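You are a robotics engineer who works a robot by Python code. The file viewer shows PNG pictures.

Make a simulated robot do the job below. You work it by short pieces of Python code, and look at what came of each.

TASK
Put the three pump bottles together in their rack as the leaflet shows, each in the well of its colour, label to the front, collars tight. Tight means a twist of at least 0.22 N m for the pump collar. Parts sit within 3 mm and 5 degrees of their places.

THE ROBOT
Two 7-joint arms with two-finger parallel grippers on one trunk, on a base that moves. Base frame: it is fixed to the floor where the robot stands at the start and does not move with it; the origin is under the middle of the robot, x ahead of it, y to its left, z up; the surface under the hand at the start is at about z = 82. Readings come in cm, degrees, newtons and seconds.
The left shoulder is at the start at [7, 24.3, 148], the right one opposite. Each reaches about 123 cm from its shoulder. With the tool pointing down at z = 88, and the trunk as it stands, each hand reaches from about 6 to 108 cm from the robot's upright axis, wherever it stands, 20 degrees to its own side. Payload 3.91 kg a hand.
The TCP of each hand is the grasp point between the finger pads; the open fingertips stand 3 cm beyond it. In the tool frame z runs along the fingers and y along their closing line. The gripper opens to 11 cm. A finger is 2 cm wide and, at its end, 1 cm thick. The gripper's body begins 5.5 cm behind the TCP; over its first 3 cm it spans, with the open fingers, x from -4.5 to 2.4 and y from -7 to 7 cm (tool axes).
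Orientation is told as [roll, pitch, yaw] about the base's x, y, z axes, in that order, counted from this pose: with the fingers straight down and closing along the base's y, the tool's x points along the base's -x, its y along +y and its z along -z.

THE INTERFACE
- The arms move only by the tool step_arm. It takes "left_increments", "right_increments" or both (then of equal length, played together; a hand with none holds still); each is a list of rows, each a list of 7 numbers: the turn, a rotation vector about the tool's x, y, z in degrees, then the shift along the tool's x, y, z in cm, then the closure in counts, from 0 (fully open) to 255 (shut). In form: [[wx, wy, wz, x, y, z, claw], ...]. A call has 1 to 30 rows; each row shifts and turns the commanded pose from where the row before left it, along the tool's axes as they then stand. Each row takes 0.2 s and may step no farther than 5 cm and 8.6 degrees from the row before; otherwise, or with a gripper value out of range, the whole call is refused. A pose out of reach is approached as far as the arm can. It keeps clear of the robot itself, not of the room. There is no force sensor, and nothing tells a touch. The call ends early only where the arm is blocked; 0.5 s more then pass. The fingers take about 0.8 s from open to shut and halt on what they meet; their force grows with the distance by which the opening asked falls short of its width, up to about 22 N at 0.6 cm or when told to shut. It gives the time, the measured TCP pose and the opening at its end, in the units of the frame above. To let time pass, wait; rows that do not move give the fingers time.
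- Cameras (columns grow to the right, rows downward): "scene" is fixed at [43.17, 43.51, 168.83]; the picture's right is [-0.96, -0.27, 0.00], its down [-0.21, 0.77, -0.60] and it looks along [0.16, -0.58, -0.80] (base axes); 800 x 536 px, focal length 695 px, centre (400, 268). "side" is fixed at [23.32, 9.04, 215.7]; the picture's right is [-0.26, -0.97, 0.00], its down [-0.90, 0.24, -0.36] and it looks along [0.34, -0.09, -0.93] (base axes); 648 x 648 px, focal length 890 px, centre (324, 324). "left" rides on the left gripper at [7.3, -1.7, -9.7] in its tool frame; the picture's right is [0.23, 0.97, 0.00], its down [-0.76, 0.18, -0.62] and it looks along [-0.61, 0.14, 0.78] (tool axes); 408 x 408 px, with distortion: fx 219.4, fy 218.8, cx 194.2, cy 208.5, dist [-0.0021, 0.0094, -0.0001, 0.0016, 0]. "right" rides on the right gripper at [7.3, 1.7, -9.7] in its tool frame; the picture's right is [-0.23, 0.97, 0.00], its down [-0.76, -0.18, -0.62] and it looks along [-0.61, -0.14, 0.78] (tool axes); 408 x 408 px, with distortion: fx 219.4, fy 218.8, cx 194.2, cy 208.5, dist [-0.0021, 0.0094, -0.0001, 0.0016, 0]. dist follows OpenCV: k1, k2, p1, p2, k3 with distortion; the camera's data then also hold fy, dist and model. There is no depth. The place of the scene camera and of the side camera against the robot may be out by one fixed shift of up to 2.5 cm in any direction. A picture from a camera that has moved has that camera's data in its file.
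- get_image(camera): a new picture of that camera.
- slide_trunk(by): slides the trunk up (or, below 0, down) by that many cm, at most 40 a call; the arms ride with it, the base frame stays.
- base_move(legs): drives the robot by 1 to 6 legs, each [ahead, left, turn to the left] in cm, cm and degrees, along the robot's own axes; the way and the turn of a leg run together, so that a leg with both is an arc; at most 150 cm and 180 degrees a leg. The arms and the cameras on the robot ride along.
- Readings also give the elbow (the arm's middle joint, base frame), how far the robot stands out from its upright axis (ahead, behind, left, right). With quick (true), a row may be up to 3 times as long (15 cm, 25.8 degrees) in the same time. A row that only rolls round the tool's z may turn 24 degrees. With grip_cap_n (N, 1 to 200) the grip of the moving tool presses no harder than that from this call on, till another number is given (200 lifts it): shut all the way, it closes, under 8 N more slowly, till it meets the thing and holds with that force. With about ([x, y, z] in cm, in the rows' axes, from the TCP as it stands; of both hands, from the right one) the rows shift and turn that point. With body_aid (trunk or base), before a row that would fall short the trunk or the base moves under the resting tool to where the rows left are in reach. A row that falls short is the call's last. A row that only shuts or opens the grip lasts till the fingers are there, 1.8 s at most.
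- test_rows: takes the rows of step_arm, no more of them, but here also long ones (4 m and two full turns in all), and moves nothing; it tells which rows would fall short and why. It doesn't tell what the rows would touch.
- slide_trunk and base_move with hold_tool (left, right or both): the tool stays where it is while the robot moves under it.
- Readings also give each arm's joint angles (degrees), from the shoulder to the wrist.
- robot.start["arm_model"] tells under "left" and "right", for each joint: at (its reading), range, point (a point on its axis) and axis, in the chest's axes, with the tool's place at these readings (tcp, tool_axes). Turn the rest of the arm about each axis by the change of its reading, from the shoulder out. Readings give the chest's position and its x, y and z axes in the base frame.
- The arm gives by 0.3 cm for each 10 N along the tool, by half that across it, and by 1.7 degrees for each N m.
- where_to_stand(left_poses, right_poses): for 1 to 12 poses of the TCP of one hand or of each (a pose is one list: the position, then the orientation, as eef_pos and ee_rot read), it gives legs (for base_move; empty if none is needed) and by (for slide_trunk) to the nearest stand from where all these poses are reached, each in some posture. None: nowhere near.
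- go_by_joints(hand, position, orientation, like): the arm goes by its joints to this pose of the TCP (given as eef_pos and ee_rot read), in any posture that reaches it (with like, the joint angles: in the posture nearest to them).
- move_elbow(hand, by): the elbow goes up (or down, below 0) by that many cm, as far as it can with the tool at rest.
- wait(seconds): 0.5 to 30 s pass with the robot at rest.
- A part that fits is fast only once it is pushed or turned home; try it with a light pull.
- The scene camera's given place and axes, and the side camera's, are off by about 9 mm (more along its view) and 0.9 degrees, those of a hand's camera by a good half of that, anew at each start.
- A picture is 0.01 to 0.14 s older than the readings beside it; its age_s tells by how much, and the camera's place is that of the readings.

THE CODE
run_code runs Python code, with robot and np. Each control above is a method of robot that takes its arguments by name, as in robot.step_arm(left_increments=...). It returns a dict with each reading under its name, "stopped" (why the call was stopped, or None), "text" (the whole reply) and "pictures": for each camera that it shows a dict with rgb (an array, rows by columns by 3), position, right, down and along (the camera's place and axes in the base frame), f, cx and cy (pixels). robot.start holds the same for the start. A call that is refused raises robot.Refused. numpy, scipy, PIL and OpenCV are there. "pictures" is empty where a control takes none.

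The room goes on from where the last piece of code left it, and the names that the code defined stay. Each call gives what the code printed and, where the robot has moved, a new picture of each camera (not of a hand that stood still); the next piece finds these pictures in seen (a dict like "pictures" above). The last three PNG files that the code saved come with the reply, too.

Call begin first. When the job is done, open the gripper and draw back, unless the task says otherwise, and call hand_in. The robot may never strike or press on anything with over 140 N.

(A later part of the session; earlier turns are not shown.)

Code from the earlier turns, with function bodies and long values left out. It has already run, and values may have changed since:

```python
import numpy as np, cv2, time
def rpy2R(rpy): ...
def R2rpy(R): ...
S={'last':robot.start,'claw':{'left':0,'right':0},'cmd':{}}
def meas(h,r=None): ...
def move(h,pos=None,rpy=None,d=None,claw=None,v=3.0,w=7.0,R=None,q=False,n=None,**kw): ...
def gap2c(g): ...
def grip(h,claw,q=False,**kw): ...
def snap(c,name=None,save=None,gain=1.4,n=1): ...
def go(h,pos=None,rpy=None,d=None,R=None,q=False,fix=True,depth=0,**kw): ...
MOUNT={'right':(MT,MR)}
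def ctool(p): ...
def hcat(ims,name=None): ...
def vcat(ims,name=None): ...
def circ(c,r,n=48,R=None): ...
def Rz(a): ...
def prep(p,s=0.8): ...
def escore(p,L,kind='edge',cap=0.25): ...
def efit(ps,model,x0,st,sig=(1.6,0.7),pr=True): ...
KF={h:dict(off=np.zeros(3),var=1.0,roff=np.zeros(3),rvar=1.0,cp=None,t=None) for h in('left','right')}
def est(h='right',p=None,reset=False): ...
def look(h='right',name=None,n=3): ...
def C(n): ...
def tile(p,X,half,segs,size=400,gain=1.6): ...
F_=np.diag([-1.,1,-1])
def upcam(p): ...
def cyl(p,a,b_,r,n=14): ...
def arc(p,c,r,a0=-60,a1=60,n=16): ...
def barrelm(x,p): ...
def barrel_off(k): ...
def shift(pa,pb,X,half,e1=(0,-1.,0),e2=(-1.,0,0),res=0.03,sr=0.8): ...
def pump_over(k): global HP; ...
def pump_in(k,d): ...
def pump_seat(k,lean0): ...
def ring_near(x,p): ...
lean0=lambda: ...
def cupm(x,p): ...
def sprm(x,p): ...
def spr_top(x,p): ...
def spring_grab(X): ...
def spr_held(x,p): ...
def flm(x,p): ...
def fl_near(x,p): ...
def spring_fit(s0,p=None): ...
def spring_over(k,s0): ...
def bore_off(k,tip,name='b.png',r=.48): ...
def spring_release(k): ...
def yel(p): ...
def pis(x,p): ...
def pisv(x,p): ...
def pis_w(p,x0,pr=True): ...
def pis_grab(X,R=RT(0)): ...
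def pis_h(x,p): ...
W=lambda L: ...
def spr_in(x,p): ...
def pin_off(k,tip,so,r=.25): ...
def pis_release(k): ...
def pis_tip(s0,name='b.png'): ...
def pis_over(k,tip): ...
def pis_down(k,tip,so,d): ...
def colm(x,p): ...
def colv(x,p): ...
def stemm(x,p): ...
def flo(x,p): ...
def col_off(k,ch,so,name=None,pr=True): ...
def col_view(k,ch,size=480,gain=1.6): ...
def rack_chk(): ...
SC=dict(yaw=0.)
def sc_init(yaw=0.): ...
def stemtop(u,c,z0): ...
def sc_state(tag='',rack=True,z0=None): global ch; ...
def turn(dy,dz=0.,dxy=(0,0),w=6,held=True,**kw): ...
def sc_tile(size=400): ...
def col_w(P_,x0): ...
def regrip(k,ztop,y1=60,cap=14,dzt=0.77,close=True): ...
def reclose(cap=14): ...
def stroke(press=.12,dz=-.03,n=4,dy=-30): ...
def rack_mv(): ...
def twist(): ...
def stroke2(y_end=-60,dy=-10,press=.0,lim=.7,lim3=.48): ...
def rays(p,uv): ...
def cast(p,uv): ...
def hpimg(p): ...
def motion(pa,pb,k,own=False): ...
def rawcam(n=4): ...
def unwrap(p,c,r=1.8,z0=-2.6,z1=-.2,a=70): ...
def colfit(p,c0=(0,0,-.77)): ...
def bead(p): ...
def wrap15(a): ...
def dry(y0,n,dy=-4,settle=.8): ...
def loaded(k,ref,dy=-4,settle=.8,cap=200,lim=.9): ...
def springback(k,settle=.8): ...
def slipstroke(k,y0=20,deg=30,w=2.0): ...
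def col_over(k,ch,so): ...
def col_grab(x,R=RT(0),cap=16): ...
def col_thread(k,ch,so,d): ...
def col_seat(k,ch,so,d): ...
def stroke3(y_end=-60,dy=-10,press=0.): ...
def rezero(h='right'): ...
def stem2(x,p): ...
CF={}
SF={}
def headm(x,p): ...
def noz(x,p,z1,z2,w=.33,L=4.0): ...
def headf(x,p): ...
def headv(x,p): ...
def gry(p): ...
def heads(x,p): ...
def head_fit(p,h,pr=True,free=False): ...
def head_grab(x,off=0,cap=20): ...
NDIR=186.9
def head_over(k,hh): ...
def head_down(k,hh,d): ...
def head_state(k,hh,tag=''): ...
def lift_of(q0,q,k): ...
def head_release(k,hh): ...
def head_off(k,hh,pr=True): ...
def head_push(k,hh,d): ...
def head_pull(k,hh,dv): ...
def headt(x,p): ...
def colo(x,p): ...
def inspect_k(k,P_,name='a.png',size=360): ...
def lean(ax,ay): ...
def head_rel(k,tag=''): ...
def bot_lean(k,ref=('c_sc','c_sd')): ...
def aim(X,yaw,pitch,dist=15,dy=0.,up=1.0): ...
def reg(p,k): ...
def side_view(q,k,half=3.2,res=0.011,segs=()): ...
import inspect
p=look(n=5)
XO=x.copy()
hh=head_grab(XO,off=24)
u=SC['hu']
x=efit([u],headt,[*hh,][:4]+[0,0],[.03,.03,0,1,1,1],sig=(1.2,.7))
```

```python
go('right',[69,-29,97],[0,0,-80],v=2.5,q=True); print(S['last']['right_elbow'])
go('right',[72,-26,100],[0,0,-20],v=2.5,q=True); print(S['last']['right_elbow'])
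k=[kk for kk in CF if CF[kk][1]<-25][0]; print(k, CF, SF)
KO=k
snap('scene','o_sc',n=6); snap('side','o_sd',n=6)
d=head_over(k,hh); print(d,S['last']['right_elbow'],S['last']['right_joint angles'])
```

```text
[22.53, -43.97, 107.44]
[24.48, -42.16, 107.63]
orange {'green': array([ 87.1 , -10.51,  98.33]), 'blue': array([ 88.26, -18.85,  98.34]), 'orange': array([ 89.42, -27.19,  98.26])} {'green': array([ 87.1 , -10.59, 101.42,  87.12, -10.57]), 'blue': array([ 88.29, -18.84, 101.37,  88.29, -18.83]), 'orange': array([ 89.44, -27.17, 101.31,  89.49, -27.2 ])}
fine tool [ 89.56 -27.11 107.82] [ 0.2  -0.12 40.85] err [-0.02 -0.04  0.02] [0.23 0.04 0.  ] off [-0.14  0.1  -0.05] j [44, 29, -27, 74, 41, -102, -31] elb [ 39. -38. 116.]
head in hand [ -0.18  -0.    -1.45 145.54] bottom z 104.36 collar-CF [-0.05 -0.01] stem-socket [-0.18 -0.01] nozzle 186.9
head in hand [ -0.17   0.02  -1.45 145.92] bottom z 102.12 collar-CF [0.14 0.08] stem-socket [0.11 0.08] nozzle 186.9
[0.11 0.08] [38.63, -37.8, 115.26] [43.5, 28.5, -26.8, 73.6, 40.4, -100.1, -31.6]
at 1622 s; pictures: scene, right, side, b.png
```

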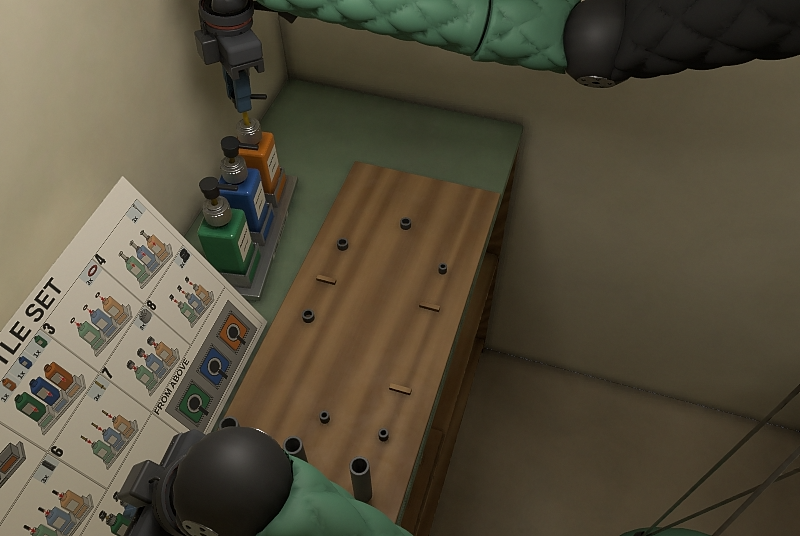

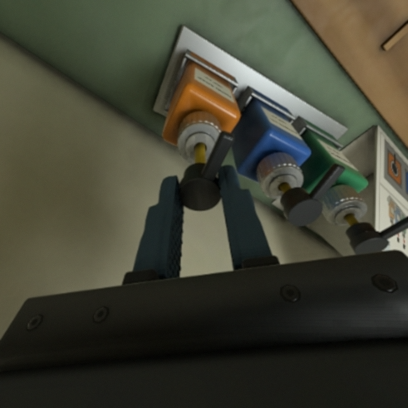

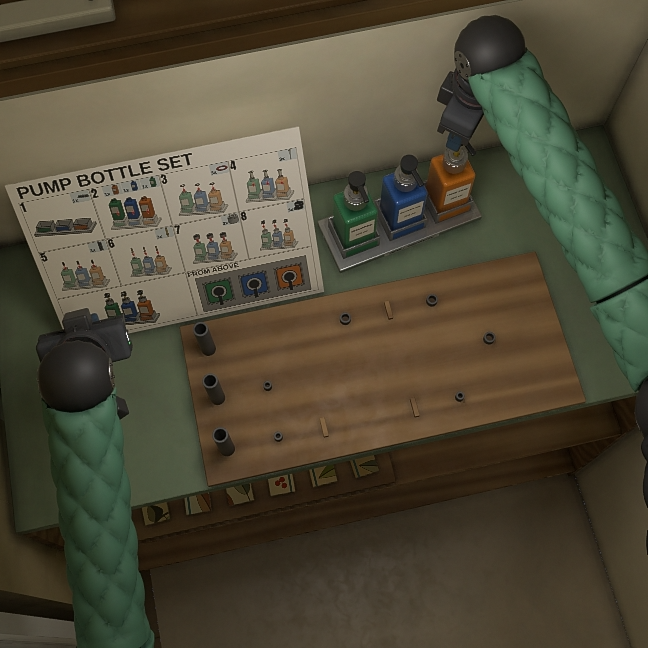

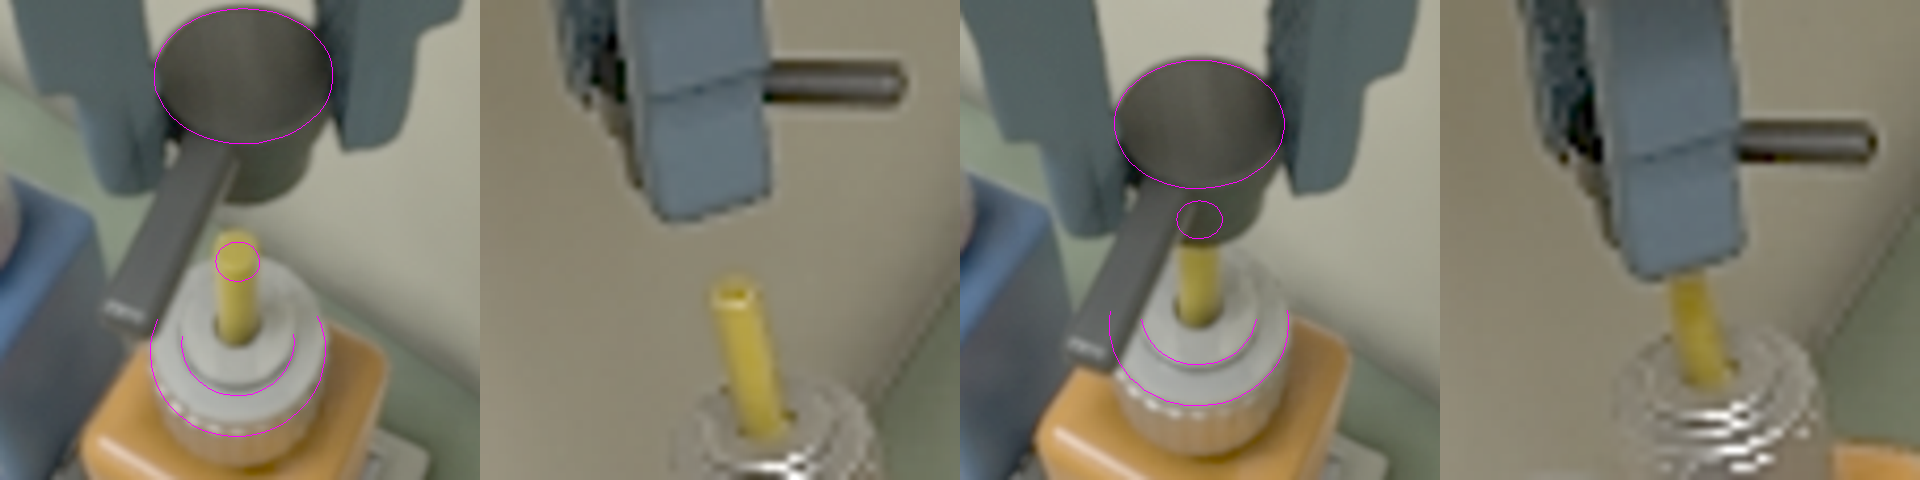

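```python
move('right',d=[.8*d[0],.8*d[1],-.3],v=.4,q=True); est(); d,i1=head_off(k,hh)
move('right',d=[.5*d[0],.5*d[1],-.2],v=.4,q=True); est(); d,i2=head_off(k,hh)
hcat([i1,i2],'b.png'); print(S['cmd']['right'][0]+KF['right']['off'], CF[k])
```

```text
head in hand [ -0.19   0.01  -1.45 145.61] bottom z 101.74 collar-CF [0.11 0.12] stem-socket [-0.02  0.03] nozzle 186.9
head in hand [ -0.17   0.01  -1.45 145.9 ] bottom z 101.56 collar-CF [0.1  0.04] stem-socket [-0.01 -0.06] nozzle 187.0
[ 89.54 -27.01 105.02] [ 89.42 -27.19  98.26]
at 1624 s; pictures: scene, right, side, b.png
```

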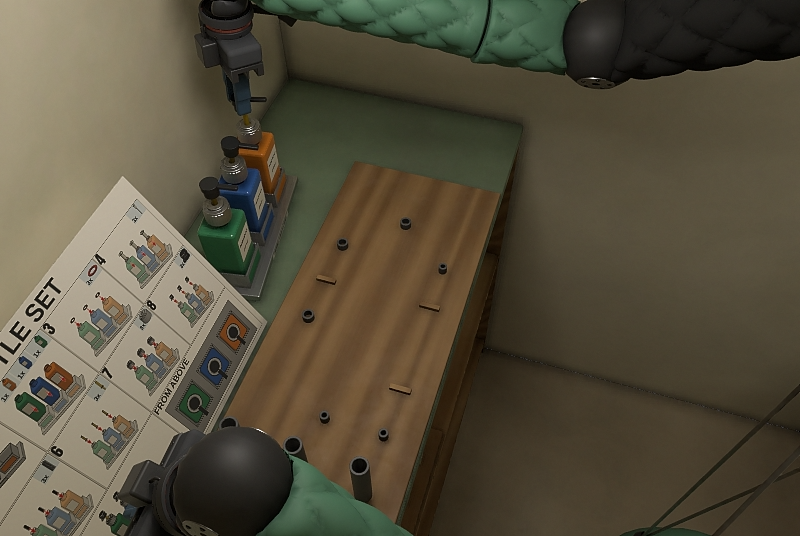

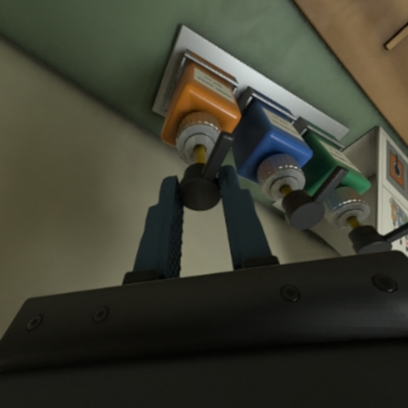

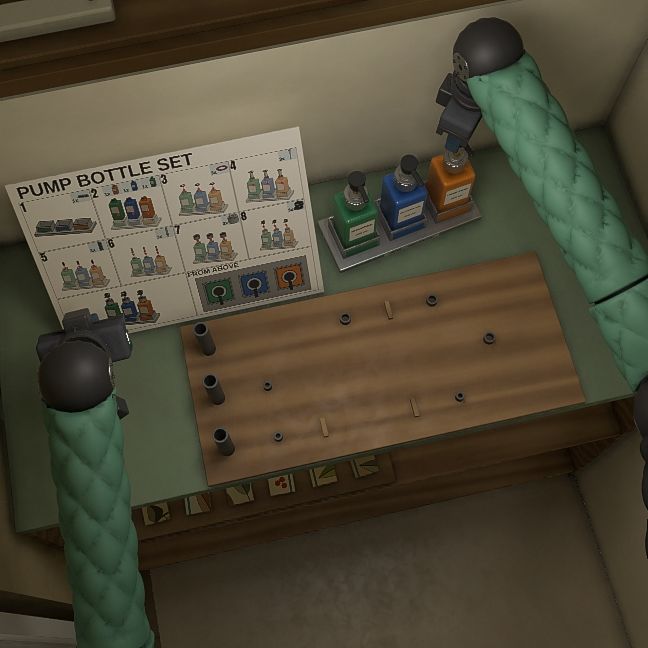

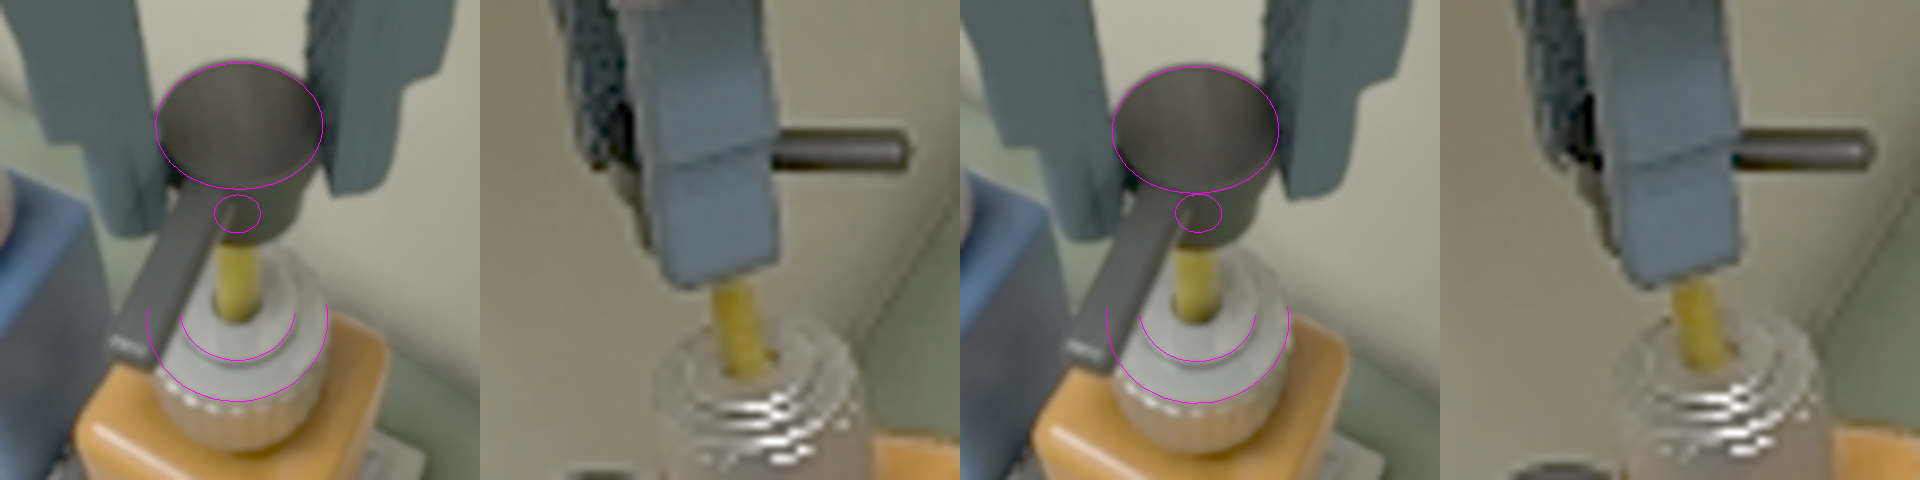

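```python
move('right',d=[.5*d[0]-.015,.5*d[1]-.015,-.1],v=.4,q=True); est()
for i in range(18):
    move('right',d=[0,0,-.15],v=.5,q=True); p,c,dv=head_state(k,hh); zb=p['tool'][0][2]+c[2]-2
    if dv[2]>.68 or c[2]>hh[2]+.2 or (dv[2]>.25 and zb>101.12): break
q=C(snap('scene',n=6)); X=np.r_[CF[k][:2],100.5]
hcat([tile(p,X,4.2,[],size=560,gain=2),tile(q,X,4.2,[],size=560,gain=2)],'a.png'); print(zb,dv)
```

```text
z 104.96 dev [ 0.   -0.01  0.17] head in hand [  0.01  -1.45 145.88] bottom 101.51 gap 2.44
 z 104.93 dev [-0.   -0.05  0.29] head in hand [  0.01  -1.45 145.86] bottom 101.48 gap 2.44
101.47851975806817 [-0.   -0.05  0.29]
at 1625 s; pictures: scene, side, a.png
```

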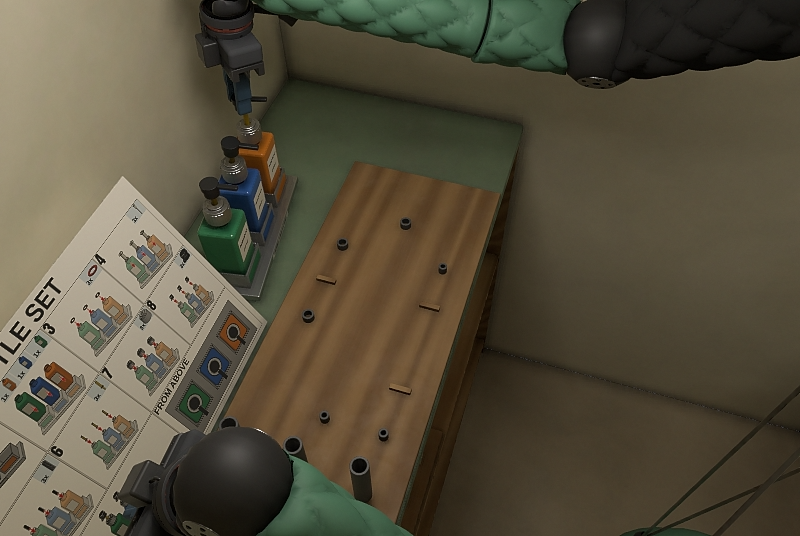

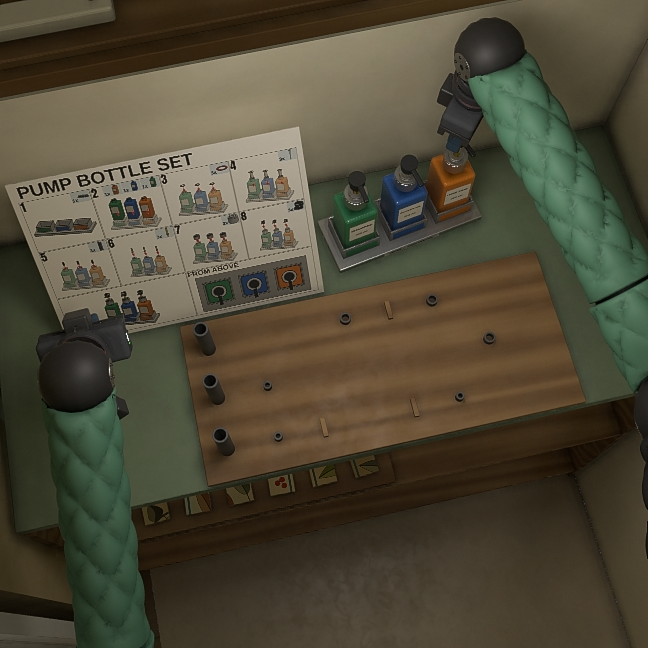

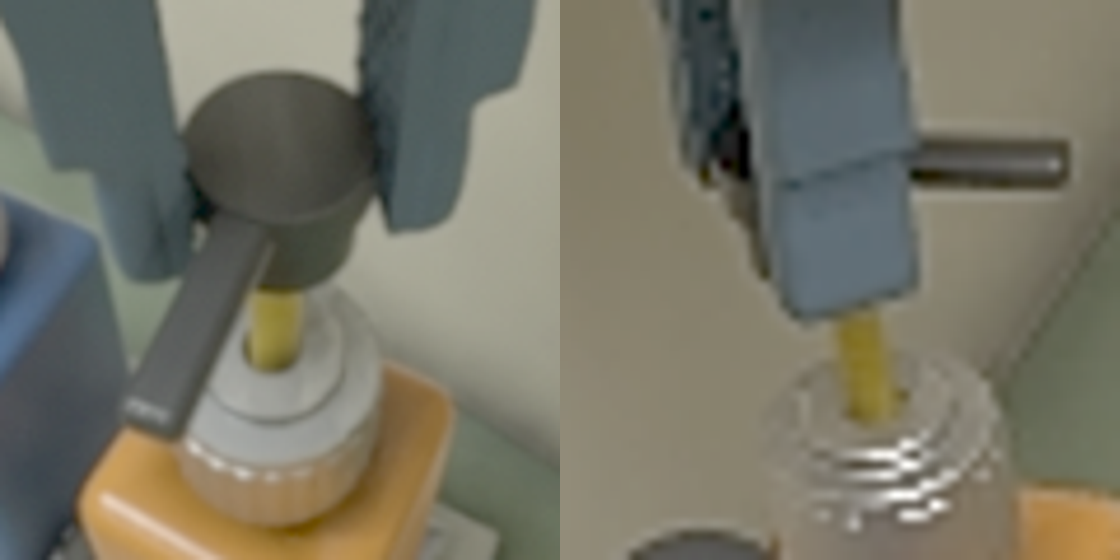

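```python
P0=p; CMD0=S['cmd']['right'][0]+KF['right']['off']; print(CMD0,p['tool'][0])
move('right',d=[0,0,.6],v=.4,q=True); est(reset=True); rezero(); pa=look(n=6)
move('right',d=[0,0,2.2],v=1,q=True); est(); pb=look(n=6)
yw=NDIR-hh[3]; ex=Rz(yw)@[1,0,0]; ey=Rz(yw)@[0,1,0]
move('right',d=3.5*ex+[0,0,0],v=1.5,q=True); est(); pc=look(n=6)
move('right',d=-3.5*ex-[0,0,0],v=1.5,q=True); est(); pd_=look(n=6)
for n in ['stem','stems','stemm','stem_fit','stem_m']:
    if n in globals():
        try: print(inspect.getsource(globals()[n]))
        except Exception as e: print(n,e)
c0=np.r_[CF[k][:2],98.32]
hcat([tile(q,c0+[0,0,1.5],3.2,[L for L,_ in colo(c0,q)]+[circ(np.r_[SF[k][:2],101.37],.39)],size=480,gain=1.6) for q in(pa,pb,pc,pd_)],'a.png')
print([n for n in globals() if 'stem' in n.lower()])
```

```text
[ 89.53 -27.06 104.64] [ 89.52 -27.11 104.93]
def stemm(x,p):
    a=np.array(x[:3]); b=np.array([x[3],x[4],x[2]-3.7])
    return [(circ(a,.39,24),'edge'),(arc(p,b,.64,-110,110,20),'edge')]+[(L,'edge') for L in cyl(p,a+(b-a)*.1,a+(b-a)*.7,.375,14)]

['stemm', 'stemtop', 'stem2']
at 1629 s; pictures: scene, right, side, a.png
```

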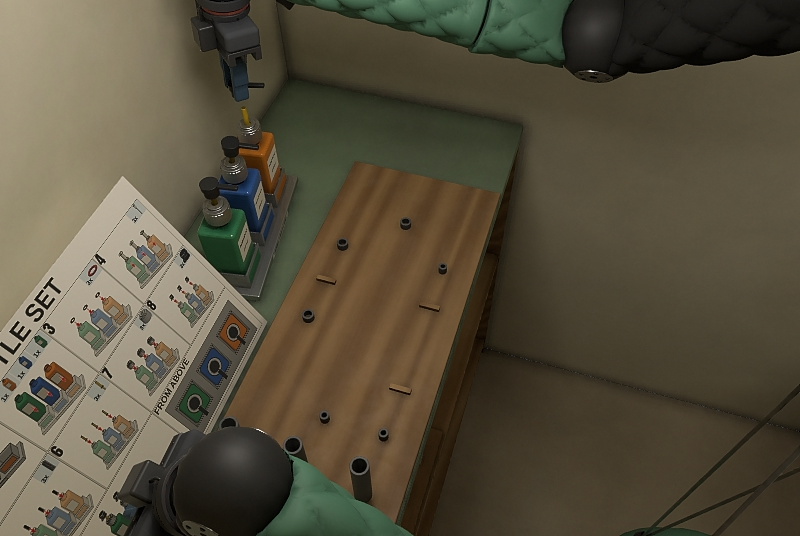

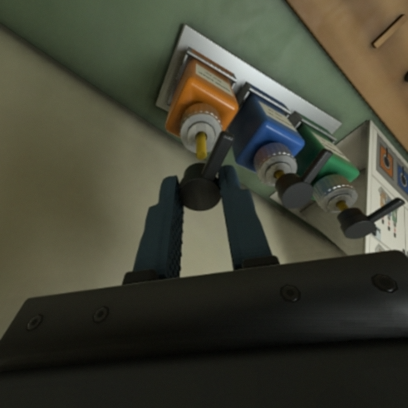

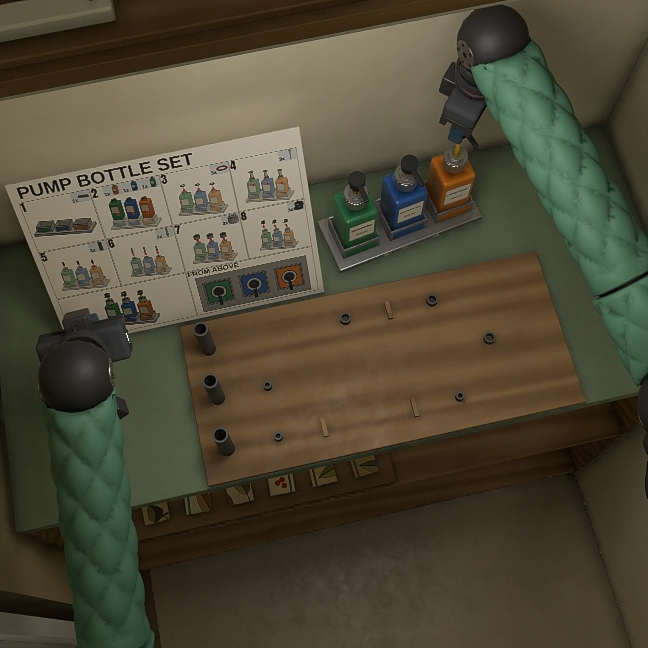

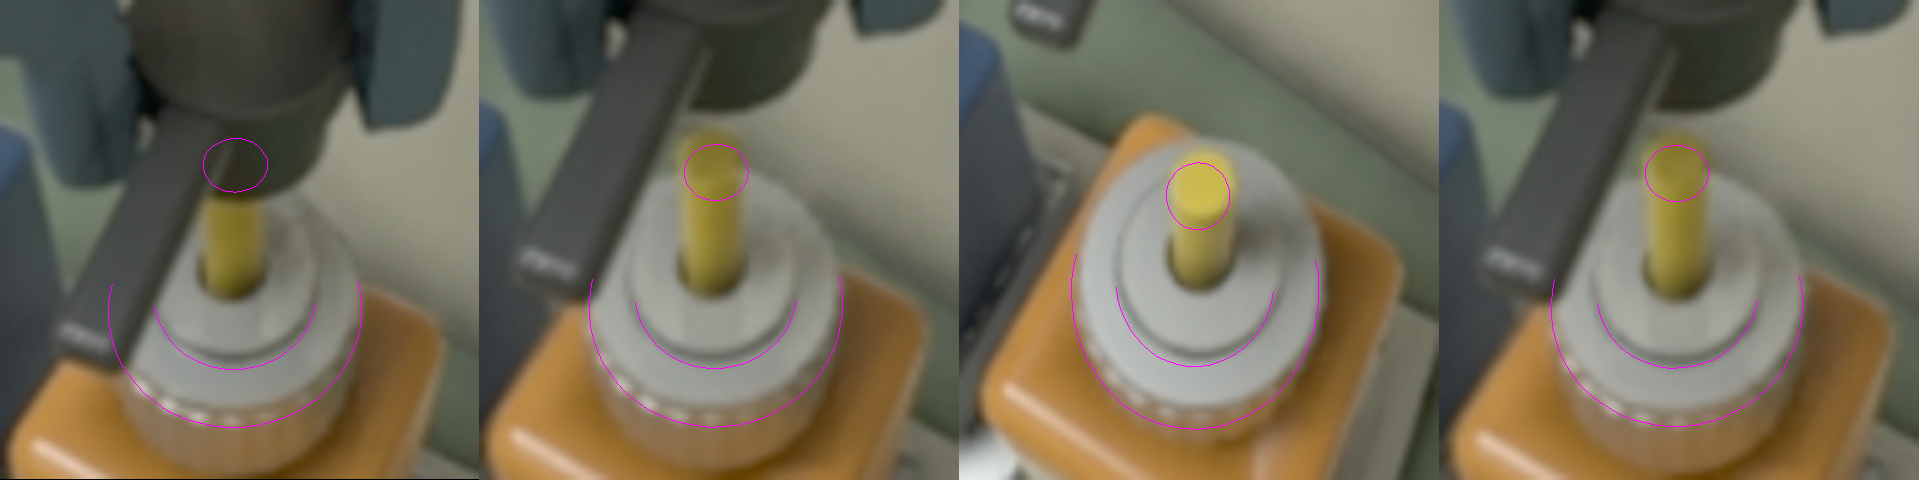

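```python
mt=lambda x,p:[(circ(np.array(x[:3]),.39,24),'edge')]
ms=lambda x,p:[(circ(np.array(x[:3]),.39,24),'edge')]+[(L,'edge') for L in cyl(p,np.array(x[:3])-[0,0,.3],np.array(x[:3])-[0,0,1.2],.375,8)]
mc=lambda x,p:[(arc(p,np.array(x[:3])-[0,0,.3],1.78,-110,110,36),'edge'),(arc(p,x[:3],1.13,-95,95,24),'edge')]
T=[]
for q in(pa,pb,pc,pd_):
    out=[]
    for zz in(101.37,101.5):
        s=efit([q],ms,np.r_[SF[k][:2]+.12*ex[:2],zz],[.03,.03,0],sig=(1.,.7),pr=False) if q is not pa else np.r_[SF[k][:2],zz]
        f=efit([q],mc,np.r_[CF[k][:2]+.17*ex[:2],zz-3.05],[.03,.03,0],sig=(.8,.7),pr=False)
        out.append((zz,np.round([(s-np.r_[CF[k][:2],0])@ex,(s-np.r_[CF[k][:2],0])@ey,(f-np.r_[CF[k][:2],0])@ex,(f-np.r_[CF[k][:2],0])@ey],2).tolist()))
    t,Rt=q['tool']; cw=t+Rt@F_@hh[:3]
    print(out,'socket',np.round([(cw-np.r_[CF[k][:2],0])@ex,(cw-np.r_[CF[k][:2],0])@ey,cw[2]-2],2))
    T.append(tile(q,c0+[0,0,1.5],3.2,[L for L,_ in mc(f,q)+ms(s,q)],size=480,gain=1.6))
hcat(T,'a.png')
t,Rt=P0['tool']; cw=t+Rt@F_@hh[:3]; print('socket at touch',np.round([(cw-np.r_[CF[k][:2],0])@ex,(cw-np.r_[CF[k][:2],0])@ey,cw[2]-2],2))
f=efit([P0],mc,np.r_[CF[k][:2]+.12*ex[:2],98.45],[.03,.03,0],sig=(.8,.7),pr=False); print((f-np.r_[CF[k][:2],0])@ex,(f-np.r_[CF[k][:2],0])@ey)
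```

```text
[(101.37, [0.03, -0.01, 0.27, 0.01]), (101.5, [0.03, -0.01, 0.21, 0.03])] socket [  0.23  -0.06 101.69]
[(101.37, [0.2, 0.02, 0.28, 0.02]), (101.5, [0.12, 0.03, 0.22, 0.03])] socket [  0.13  -0.04 103.93]
[(101.37, [0.18, -0.1, 0.03, -0.07]), (101.5, [0.13, -0.09, 0.19, -0.1])] socket [  3.67  -0.06 104.04]
[(101.37, [0.16, -0.04, 0.22, -0.04]), (101.5, [0.08, -0.03, 0.17, -0.03])] socket [  0.08  -0.1  104.04]
socket at touch [  0.07  -0.05 101.47]
-0.06954403118620921 0.12551642932167456
at 1629 s; pictures: a.png
```

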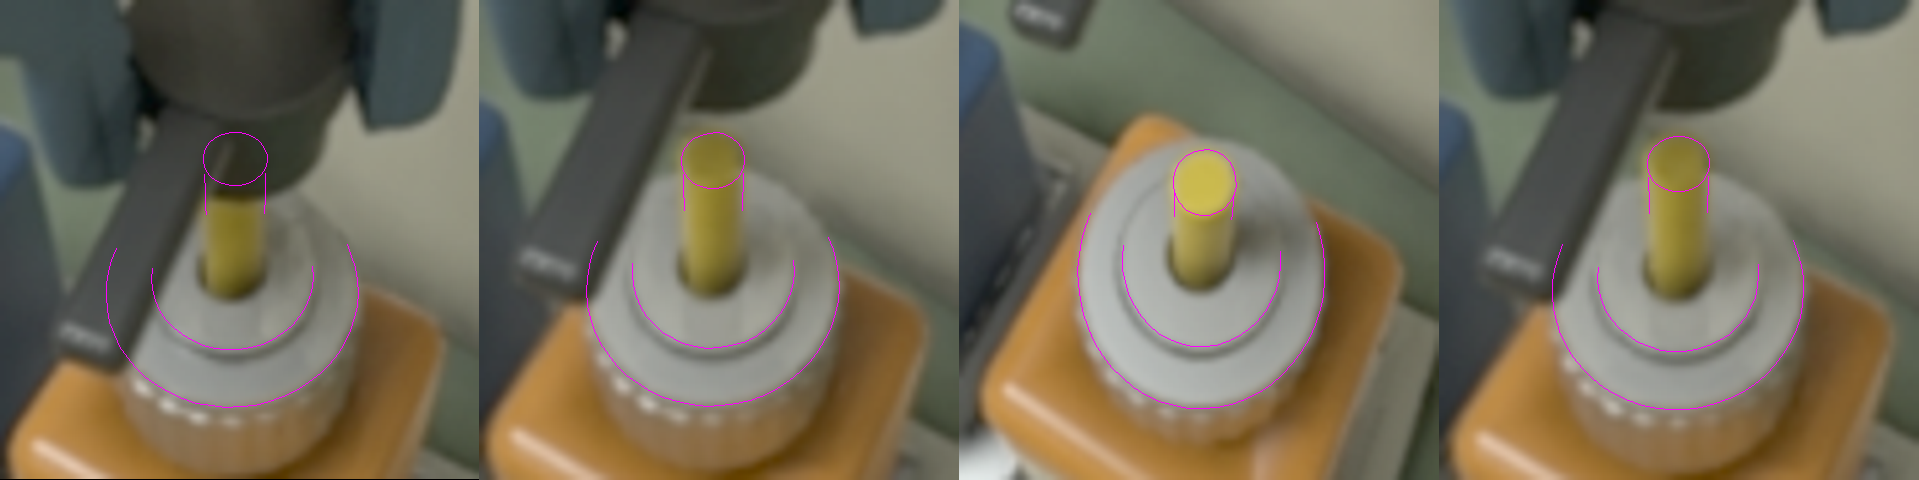

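```python
def off2(p=None,pr=True):
    if p is None: p=look(n=8)
    t,Rt=p['tool']; cw=t+Rt@F_@hh[:3]; qq=prep(dict(p),.7); best=None; C0=np.r_[CF[k][:2],0]
    for a in(.05,.15,.25,.35):
        f=efit([p],mc,np.r_[CF[k][:2]+a*ex[:2],98.45],[.03,.03,0],sig=(.8,.7),pr=False); sc=sum(escore(qq,L) for L,_ in mc(f,qq))-3*((f-C0)@ex-.18)**2
        if best is None or sc>best[0]: best=(sc,f)
    f=best[1]; s0=f-.08*ex
    m2=lambda x,p:[(L,'edge') for L in cyl(p,s0+x[0]*ey+[0,0,.3],s0+x[0]*ey+[0,0,1.2],.375,10)]
    y=efit([p],m2,[0.],[.02],sig=(1.,.7),pr=False)[0]; s=s0+y*ey; s[2]=101.5
    e=np.array([(s-cw)@ex,(s-cw)@ey])
    if pr: print('collar',np.round([(f-C0)@ex,(f-C0)@ey],2),'stem y',round(y,2),'stem-socket (ex,ey)',e,'bottom',round(cw[2]-2,2))
    return e,tile(p,np.r_[CF[k][:2],100.6],3.6,[L for L,_ in mc(f,p)+m2([y],p)]+[circ(cw,1.26),arc(p,cw-[0,0,1.97],1.08,-90,90,20),circ(s,.39)],size=480,gain=2.2)
e0,i0=off2(P0); ea,ia=off2(pa)
move('right',d=[0,0,-1.9]+.07*ey-.03*ex,v=.8,q=True); est(); e,i1=off2()
move('right',d=[0,0,-.3]+.8*(e[0]*ex+e[1]*ey),v=.4,q=True); est(); e,i2=off2()
hcat([i0,ia,i1,i2],'a.png')
```

```text
collar [-0.07  0.13] stem y 0.09 stem-socket (ex,ey) [-0.22  0.27] bottom 101.47
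collar [0.21 0.03] stem y -0.04 stem-socket (ex,ey) [-0.1   0.05] bottom 101.69
collar [ 0.09 -0.01] stem y -0.02 stem-socket (ex,ey) [-0.06 -0.01] bottom 102.09
collar [0.06 0.02] stem y -0.03 stem-socket (ex,ey) [-0.06  0.03] bottom 101.79
at 1631 s; pictures: scene, right, side, a.png
```

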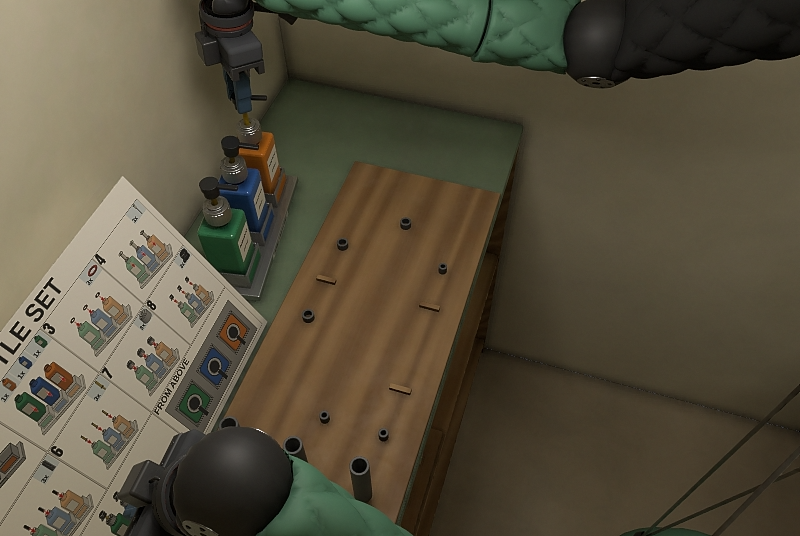

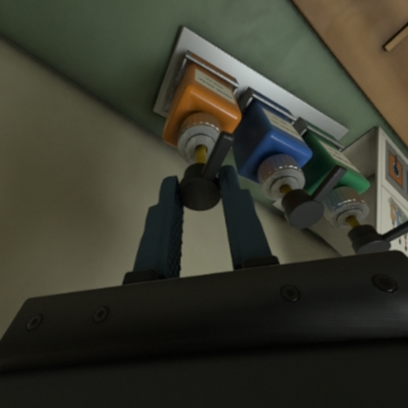

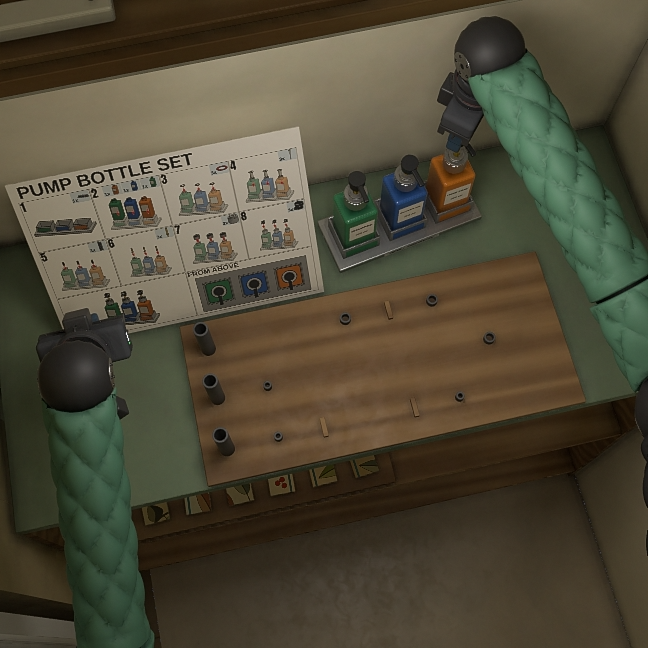

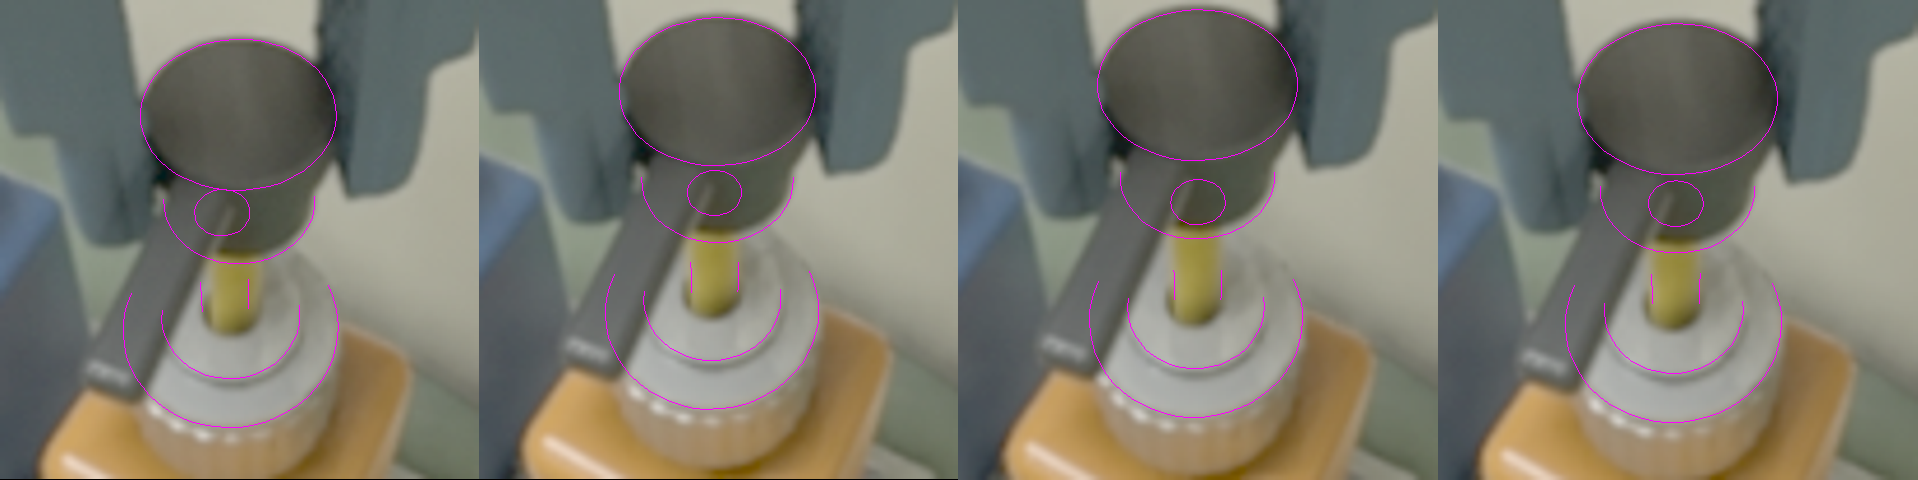

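```python
u2=upcam(snap('right',n=10)); u=SC['hu']
M_=lambda q:[L for L,_ in headt(np.r_[hh[:4],0,0],q)]
vcat([hcat([tile(q,[-.4,0,-2.3],2.4,[],size=600,gain=2.6) for q in(u,u2,upcam(P0))]),hcat([tile(q,[-.4,0,-2.3],2.4,M_(q),size=600,gain=2.6) for q in(u,u2,upcam(P0))])],'a.png')
```

```text
at 1631 s; pictures: a.png
```

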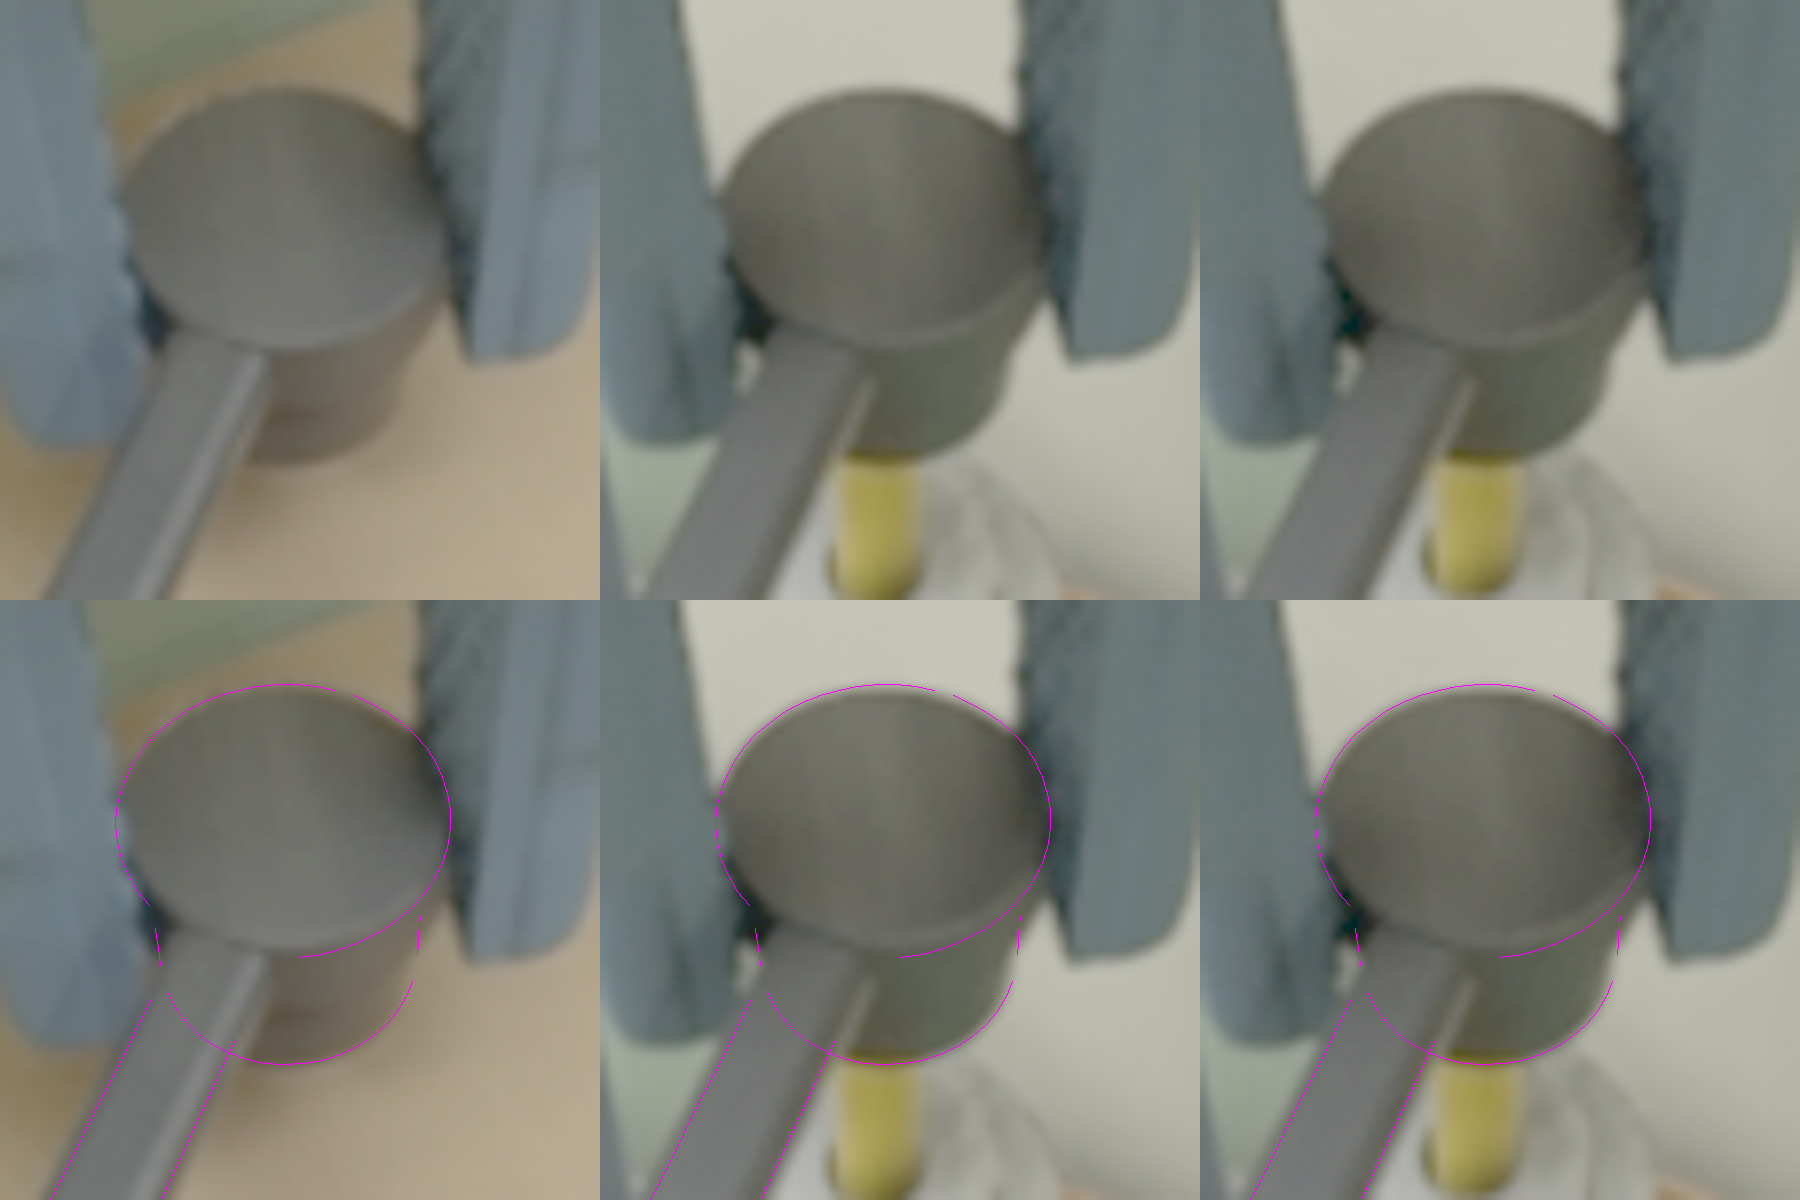

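```python
for q in (P0,pa,pb,pc,pd_): print(q['tool'][0],R2rpy(q['tool'][1]))
print(R2rpy(S['cmd']['right'][1]), S['last']['right_ee_rot'], meas('right')[0], R2rpy(meas('right')[1]))
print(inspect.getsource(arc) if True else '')
```

```text
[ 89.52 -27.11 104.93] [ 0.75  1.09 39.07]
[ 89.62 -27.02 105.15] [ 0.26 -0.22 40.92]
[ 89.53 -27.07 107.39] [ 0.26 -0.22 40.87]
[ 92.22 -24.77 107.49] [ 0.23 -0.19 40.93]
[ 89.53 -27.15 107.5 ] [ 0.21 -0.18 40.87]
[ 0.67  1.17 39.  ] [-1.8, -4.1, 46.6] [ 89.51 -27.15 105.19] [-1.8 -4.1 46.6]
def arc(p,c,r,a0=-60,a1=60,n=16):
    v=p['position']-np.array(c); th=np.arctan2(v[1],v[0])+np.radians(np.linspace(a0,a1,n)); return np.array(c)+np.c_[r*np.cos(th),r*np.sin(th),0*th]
at 1631 s; pictures: none, as the robot has not moved
```

```python
import dis
r=robot.get_image(camera='right'); pp=r['pictures']['right']
print({kk:(np.round(v,3) if kk!='rgb' and not isinstance(v,str) else None) for kk,v in pp.items()})
print(r.keys())
Rm=rpy2R(S['last']['right_ee_rot']); print('meas R\n',Rm); print('cmd R\n',S['cmd']['right'][1]); print('det',np.linalg.det(S['cmd']['right'][1]))
print('cam axes in meas tool frame',Rm.T@np.array(pp['right']),Rm.T@np.array(pp['down']),Rm.T@np.array(pp['along']),Rm.T@(np.array(pp['position'])-S['last']['right_eef_pos']))
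Rc=S['cmd']['right'][1]
print('cam axes in cmd tool frame',Rc.T@np.array(pp['right']),Rc.T@np.array(pp['down']),Rc.T@np.array(pp['along']),Rc.T@(np.array(pp['position'])-S['last']['right_eef_pos']))
print(MOUNT['right'])
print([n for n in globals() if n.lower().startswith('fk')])
dis.dis(est)
```

```text
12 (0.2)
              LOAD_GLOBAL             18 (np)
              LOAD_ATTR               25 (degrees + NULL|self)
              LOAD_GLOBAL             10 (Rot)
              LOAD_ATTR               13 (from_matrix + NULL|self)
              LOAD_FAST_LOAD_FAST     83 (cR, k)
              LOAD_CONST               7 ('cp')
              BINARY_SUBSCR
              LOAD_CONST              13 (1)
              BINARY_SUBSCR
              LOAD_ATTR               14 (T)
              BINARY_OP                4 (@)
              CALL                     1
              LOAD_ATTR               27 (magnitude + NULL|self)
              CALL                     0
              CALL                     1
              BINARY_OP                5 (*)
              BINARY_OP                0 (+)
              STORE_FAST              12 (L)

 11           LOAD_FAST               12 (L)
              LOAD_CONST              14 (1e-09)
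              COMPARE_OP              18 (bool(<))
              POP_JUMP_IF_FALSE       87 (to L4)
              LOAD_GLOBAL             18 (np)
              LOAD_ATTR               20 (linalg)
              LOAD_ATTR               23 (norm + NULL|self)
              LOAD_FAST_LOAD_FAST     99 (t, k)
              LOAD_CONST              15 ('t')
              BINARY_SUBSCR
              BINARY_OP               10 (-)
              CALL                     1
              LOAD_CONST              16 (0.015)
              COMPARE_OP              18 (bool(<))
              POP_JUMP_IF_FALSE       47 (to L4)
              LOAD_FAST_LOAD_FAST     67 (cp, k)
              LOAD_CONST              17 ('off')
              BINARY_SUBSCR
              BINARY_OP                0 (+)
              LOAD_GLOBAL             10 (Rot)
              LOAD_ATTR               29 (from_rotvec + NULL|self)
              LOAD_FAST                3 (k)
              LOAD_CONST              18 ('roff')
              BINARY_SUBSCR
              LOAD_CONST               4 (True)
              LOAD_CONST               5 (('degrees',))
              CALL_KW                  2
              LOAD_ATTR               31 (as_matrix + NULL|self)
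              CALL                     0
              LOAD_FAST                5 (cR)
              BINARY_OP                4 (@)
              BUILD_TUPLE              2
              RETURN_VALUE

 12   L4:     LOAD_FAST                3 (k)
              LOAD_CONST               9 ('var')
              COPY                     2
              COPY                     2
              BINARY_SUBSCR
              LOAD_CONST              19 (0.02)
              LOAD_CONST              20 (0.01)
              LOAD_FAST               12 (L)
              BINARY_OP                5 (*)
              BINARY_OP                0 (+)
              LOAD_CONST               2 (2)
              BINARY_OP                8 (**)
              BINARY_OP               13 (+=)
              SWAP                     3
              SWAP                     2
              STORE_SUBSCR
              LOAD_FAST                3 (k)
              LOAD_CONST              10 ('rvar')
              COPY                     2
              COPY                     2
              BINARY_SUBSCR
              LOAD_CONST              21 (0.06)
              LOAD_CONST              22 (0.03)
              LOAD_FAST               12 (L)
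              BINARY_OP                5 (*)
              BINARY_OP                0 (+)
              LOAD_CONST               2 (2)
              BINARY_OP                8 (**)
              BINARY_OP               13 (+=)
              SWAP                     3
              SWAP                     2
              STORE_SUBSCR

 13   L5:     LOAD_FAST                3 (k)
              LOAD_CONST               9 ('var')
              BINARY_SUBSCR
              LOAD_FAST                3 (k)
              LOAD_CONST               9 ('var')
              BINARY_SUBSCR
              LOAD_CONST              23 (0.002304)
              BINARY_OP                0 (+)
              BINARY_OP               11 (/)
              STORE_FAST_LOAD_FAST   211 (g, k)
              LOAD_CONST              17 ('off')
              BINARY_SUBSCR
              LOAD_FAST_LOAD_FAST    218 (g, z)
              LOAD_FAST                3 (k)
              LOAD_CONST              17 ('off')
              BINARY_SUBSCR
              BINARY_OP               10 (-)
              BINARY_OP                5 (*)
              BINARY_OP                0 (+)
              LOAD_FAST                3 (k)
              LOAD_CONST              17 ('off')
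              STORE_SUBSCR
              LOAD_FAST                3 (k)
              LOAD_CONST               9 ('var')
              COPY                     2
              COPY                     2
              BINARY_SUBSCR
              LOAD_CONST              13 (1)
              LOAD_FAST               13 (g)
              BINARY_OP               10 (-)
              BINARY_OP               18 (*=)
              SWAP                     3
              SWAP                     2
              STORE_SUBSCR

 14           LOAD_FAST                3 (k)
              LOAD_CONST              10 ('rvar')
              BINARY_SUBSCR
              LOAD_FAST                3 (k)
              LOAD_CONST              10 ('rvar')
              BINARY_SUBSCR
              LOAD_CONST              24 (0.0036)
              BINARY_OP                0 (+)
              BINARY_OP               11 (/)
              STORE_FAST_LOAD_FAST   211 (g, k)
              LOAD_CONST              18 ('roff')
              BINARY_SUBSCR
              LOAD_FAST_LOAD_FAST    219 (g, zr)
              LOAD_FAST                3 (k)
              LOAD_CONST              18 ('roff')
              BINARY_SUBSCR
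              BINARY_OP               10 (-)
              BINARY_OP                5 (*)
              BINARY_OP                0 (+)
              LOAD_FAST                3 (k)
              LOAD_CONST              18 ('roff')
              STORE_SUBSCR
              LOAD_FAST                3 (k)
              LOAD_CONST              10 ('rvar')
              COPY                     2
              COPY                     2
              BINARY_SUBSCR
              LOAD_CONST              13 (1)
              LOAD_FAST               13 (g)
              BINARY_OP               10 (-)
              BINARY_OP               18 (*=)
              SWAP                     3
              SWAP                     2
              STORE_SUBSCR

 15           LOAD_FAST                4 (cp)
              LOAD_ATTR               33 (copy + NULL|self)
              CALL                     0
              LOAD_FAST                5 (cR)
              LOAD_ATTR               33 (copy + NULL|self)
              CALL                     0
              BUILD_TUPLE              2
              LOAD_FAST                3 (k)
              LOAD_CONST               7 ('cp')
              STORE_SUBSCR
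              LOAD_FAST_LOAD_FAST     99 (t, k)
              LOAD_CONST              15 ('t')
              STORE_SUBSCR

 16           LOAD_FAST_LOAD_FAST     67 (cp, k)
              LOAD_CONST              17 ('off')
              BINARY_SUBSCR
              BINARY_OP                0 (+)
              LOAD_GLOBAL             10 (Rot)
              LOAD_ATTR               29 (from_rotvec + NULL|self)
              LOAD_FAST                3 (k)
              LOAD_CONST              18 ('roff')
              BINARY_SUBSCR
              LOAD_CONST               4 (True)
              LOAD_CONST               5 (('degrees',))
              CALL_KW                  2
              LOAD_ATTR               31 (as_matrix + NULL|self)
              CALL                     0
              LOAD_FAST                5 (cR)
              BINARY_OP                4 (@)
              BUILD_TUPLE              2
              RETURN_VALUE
at 1631 s; pictures: none, as the robot has not moved
```

```python
print({kk:np.round(v,3).tolist() for kk,v in pp.items() if kk in('position','right','down','along')})
Rm=rpy2R(S['last']['right_ee_rot']); print('meas R\n',Rm); print('cmd R\n',S['cmd']['right'][1]); print('kf R\n',KF['right']['cp'][1]); print('det',np.linalg.det(S['cmd']['right'][1]))
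print('cam axes in meas tool frame',Rm.T@np.array(pp['right']),Rm.T@np.array(pp['down']),Rm.T@np.array(pp['along']),Rm.T@(np.array(pp['position'])-S['last']['right_eef_pos']))
Rc=S['cmd']['right'][1]
print('cam axes in cmd tool frame',Rc.T@np.array(pp['right']),Rc.T@np.array(pp['down']),Rc.T@np.array(pp['along']),Rc.T@(np.array(pp['position'])-S['last']['right_eef_pos']))
print(MOUNT['right']); print('F_',F_); print(R2rpy(Rm),R2rpy(Rc),R2rpy(KF['right']['cp'][1]),R2rpy(ctool(snap('right'))[1]))
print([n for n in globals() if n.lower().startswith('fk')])
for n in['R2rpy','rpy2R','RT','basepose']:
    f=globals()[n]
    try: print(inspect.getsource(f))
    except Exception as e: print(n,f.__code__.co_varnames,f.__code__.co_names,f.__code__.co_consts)
```

```text
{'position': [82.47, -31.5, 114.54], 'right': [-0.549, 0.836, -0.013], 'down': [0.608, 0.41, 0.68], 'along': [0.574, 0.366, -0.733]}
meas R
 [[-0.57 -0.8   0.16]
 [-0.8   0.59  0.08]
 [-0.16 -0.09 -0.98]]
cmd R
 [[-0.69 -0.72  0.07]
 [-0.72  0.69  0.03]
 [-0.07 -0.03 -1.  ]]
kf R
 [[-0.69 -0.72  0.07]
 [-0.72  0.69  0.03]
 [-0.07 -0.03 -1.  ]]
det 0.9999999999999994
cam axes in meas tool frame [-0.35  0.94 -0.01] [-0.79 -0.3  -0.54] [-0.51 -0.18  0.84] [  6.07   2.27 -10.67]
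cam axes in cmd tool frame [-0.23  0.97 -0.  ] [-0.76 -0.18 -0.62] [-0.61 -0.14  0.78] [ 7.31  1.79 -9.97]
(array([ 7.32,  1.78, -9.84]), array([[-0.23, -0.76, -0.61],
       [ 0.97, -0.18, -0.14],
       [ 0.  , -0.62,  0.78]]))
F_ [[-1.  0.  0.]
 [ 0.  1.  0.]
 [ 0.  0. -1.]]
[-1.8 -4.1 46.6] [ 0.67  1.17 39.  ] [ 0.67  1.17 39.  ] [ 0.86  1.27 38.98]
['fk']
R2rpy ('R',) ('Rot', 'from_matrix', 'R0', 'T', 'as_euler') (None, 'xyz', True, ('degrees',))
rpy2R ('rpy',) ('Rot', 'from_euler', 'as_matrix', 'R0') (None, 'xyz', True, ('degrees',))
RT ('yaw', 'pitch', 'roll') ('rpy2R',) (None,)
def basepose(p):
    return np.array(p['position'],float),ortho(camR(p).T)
at 1631 s; pictures: none, as the robot has not moved
```

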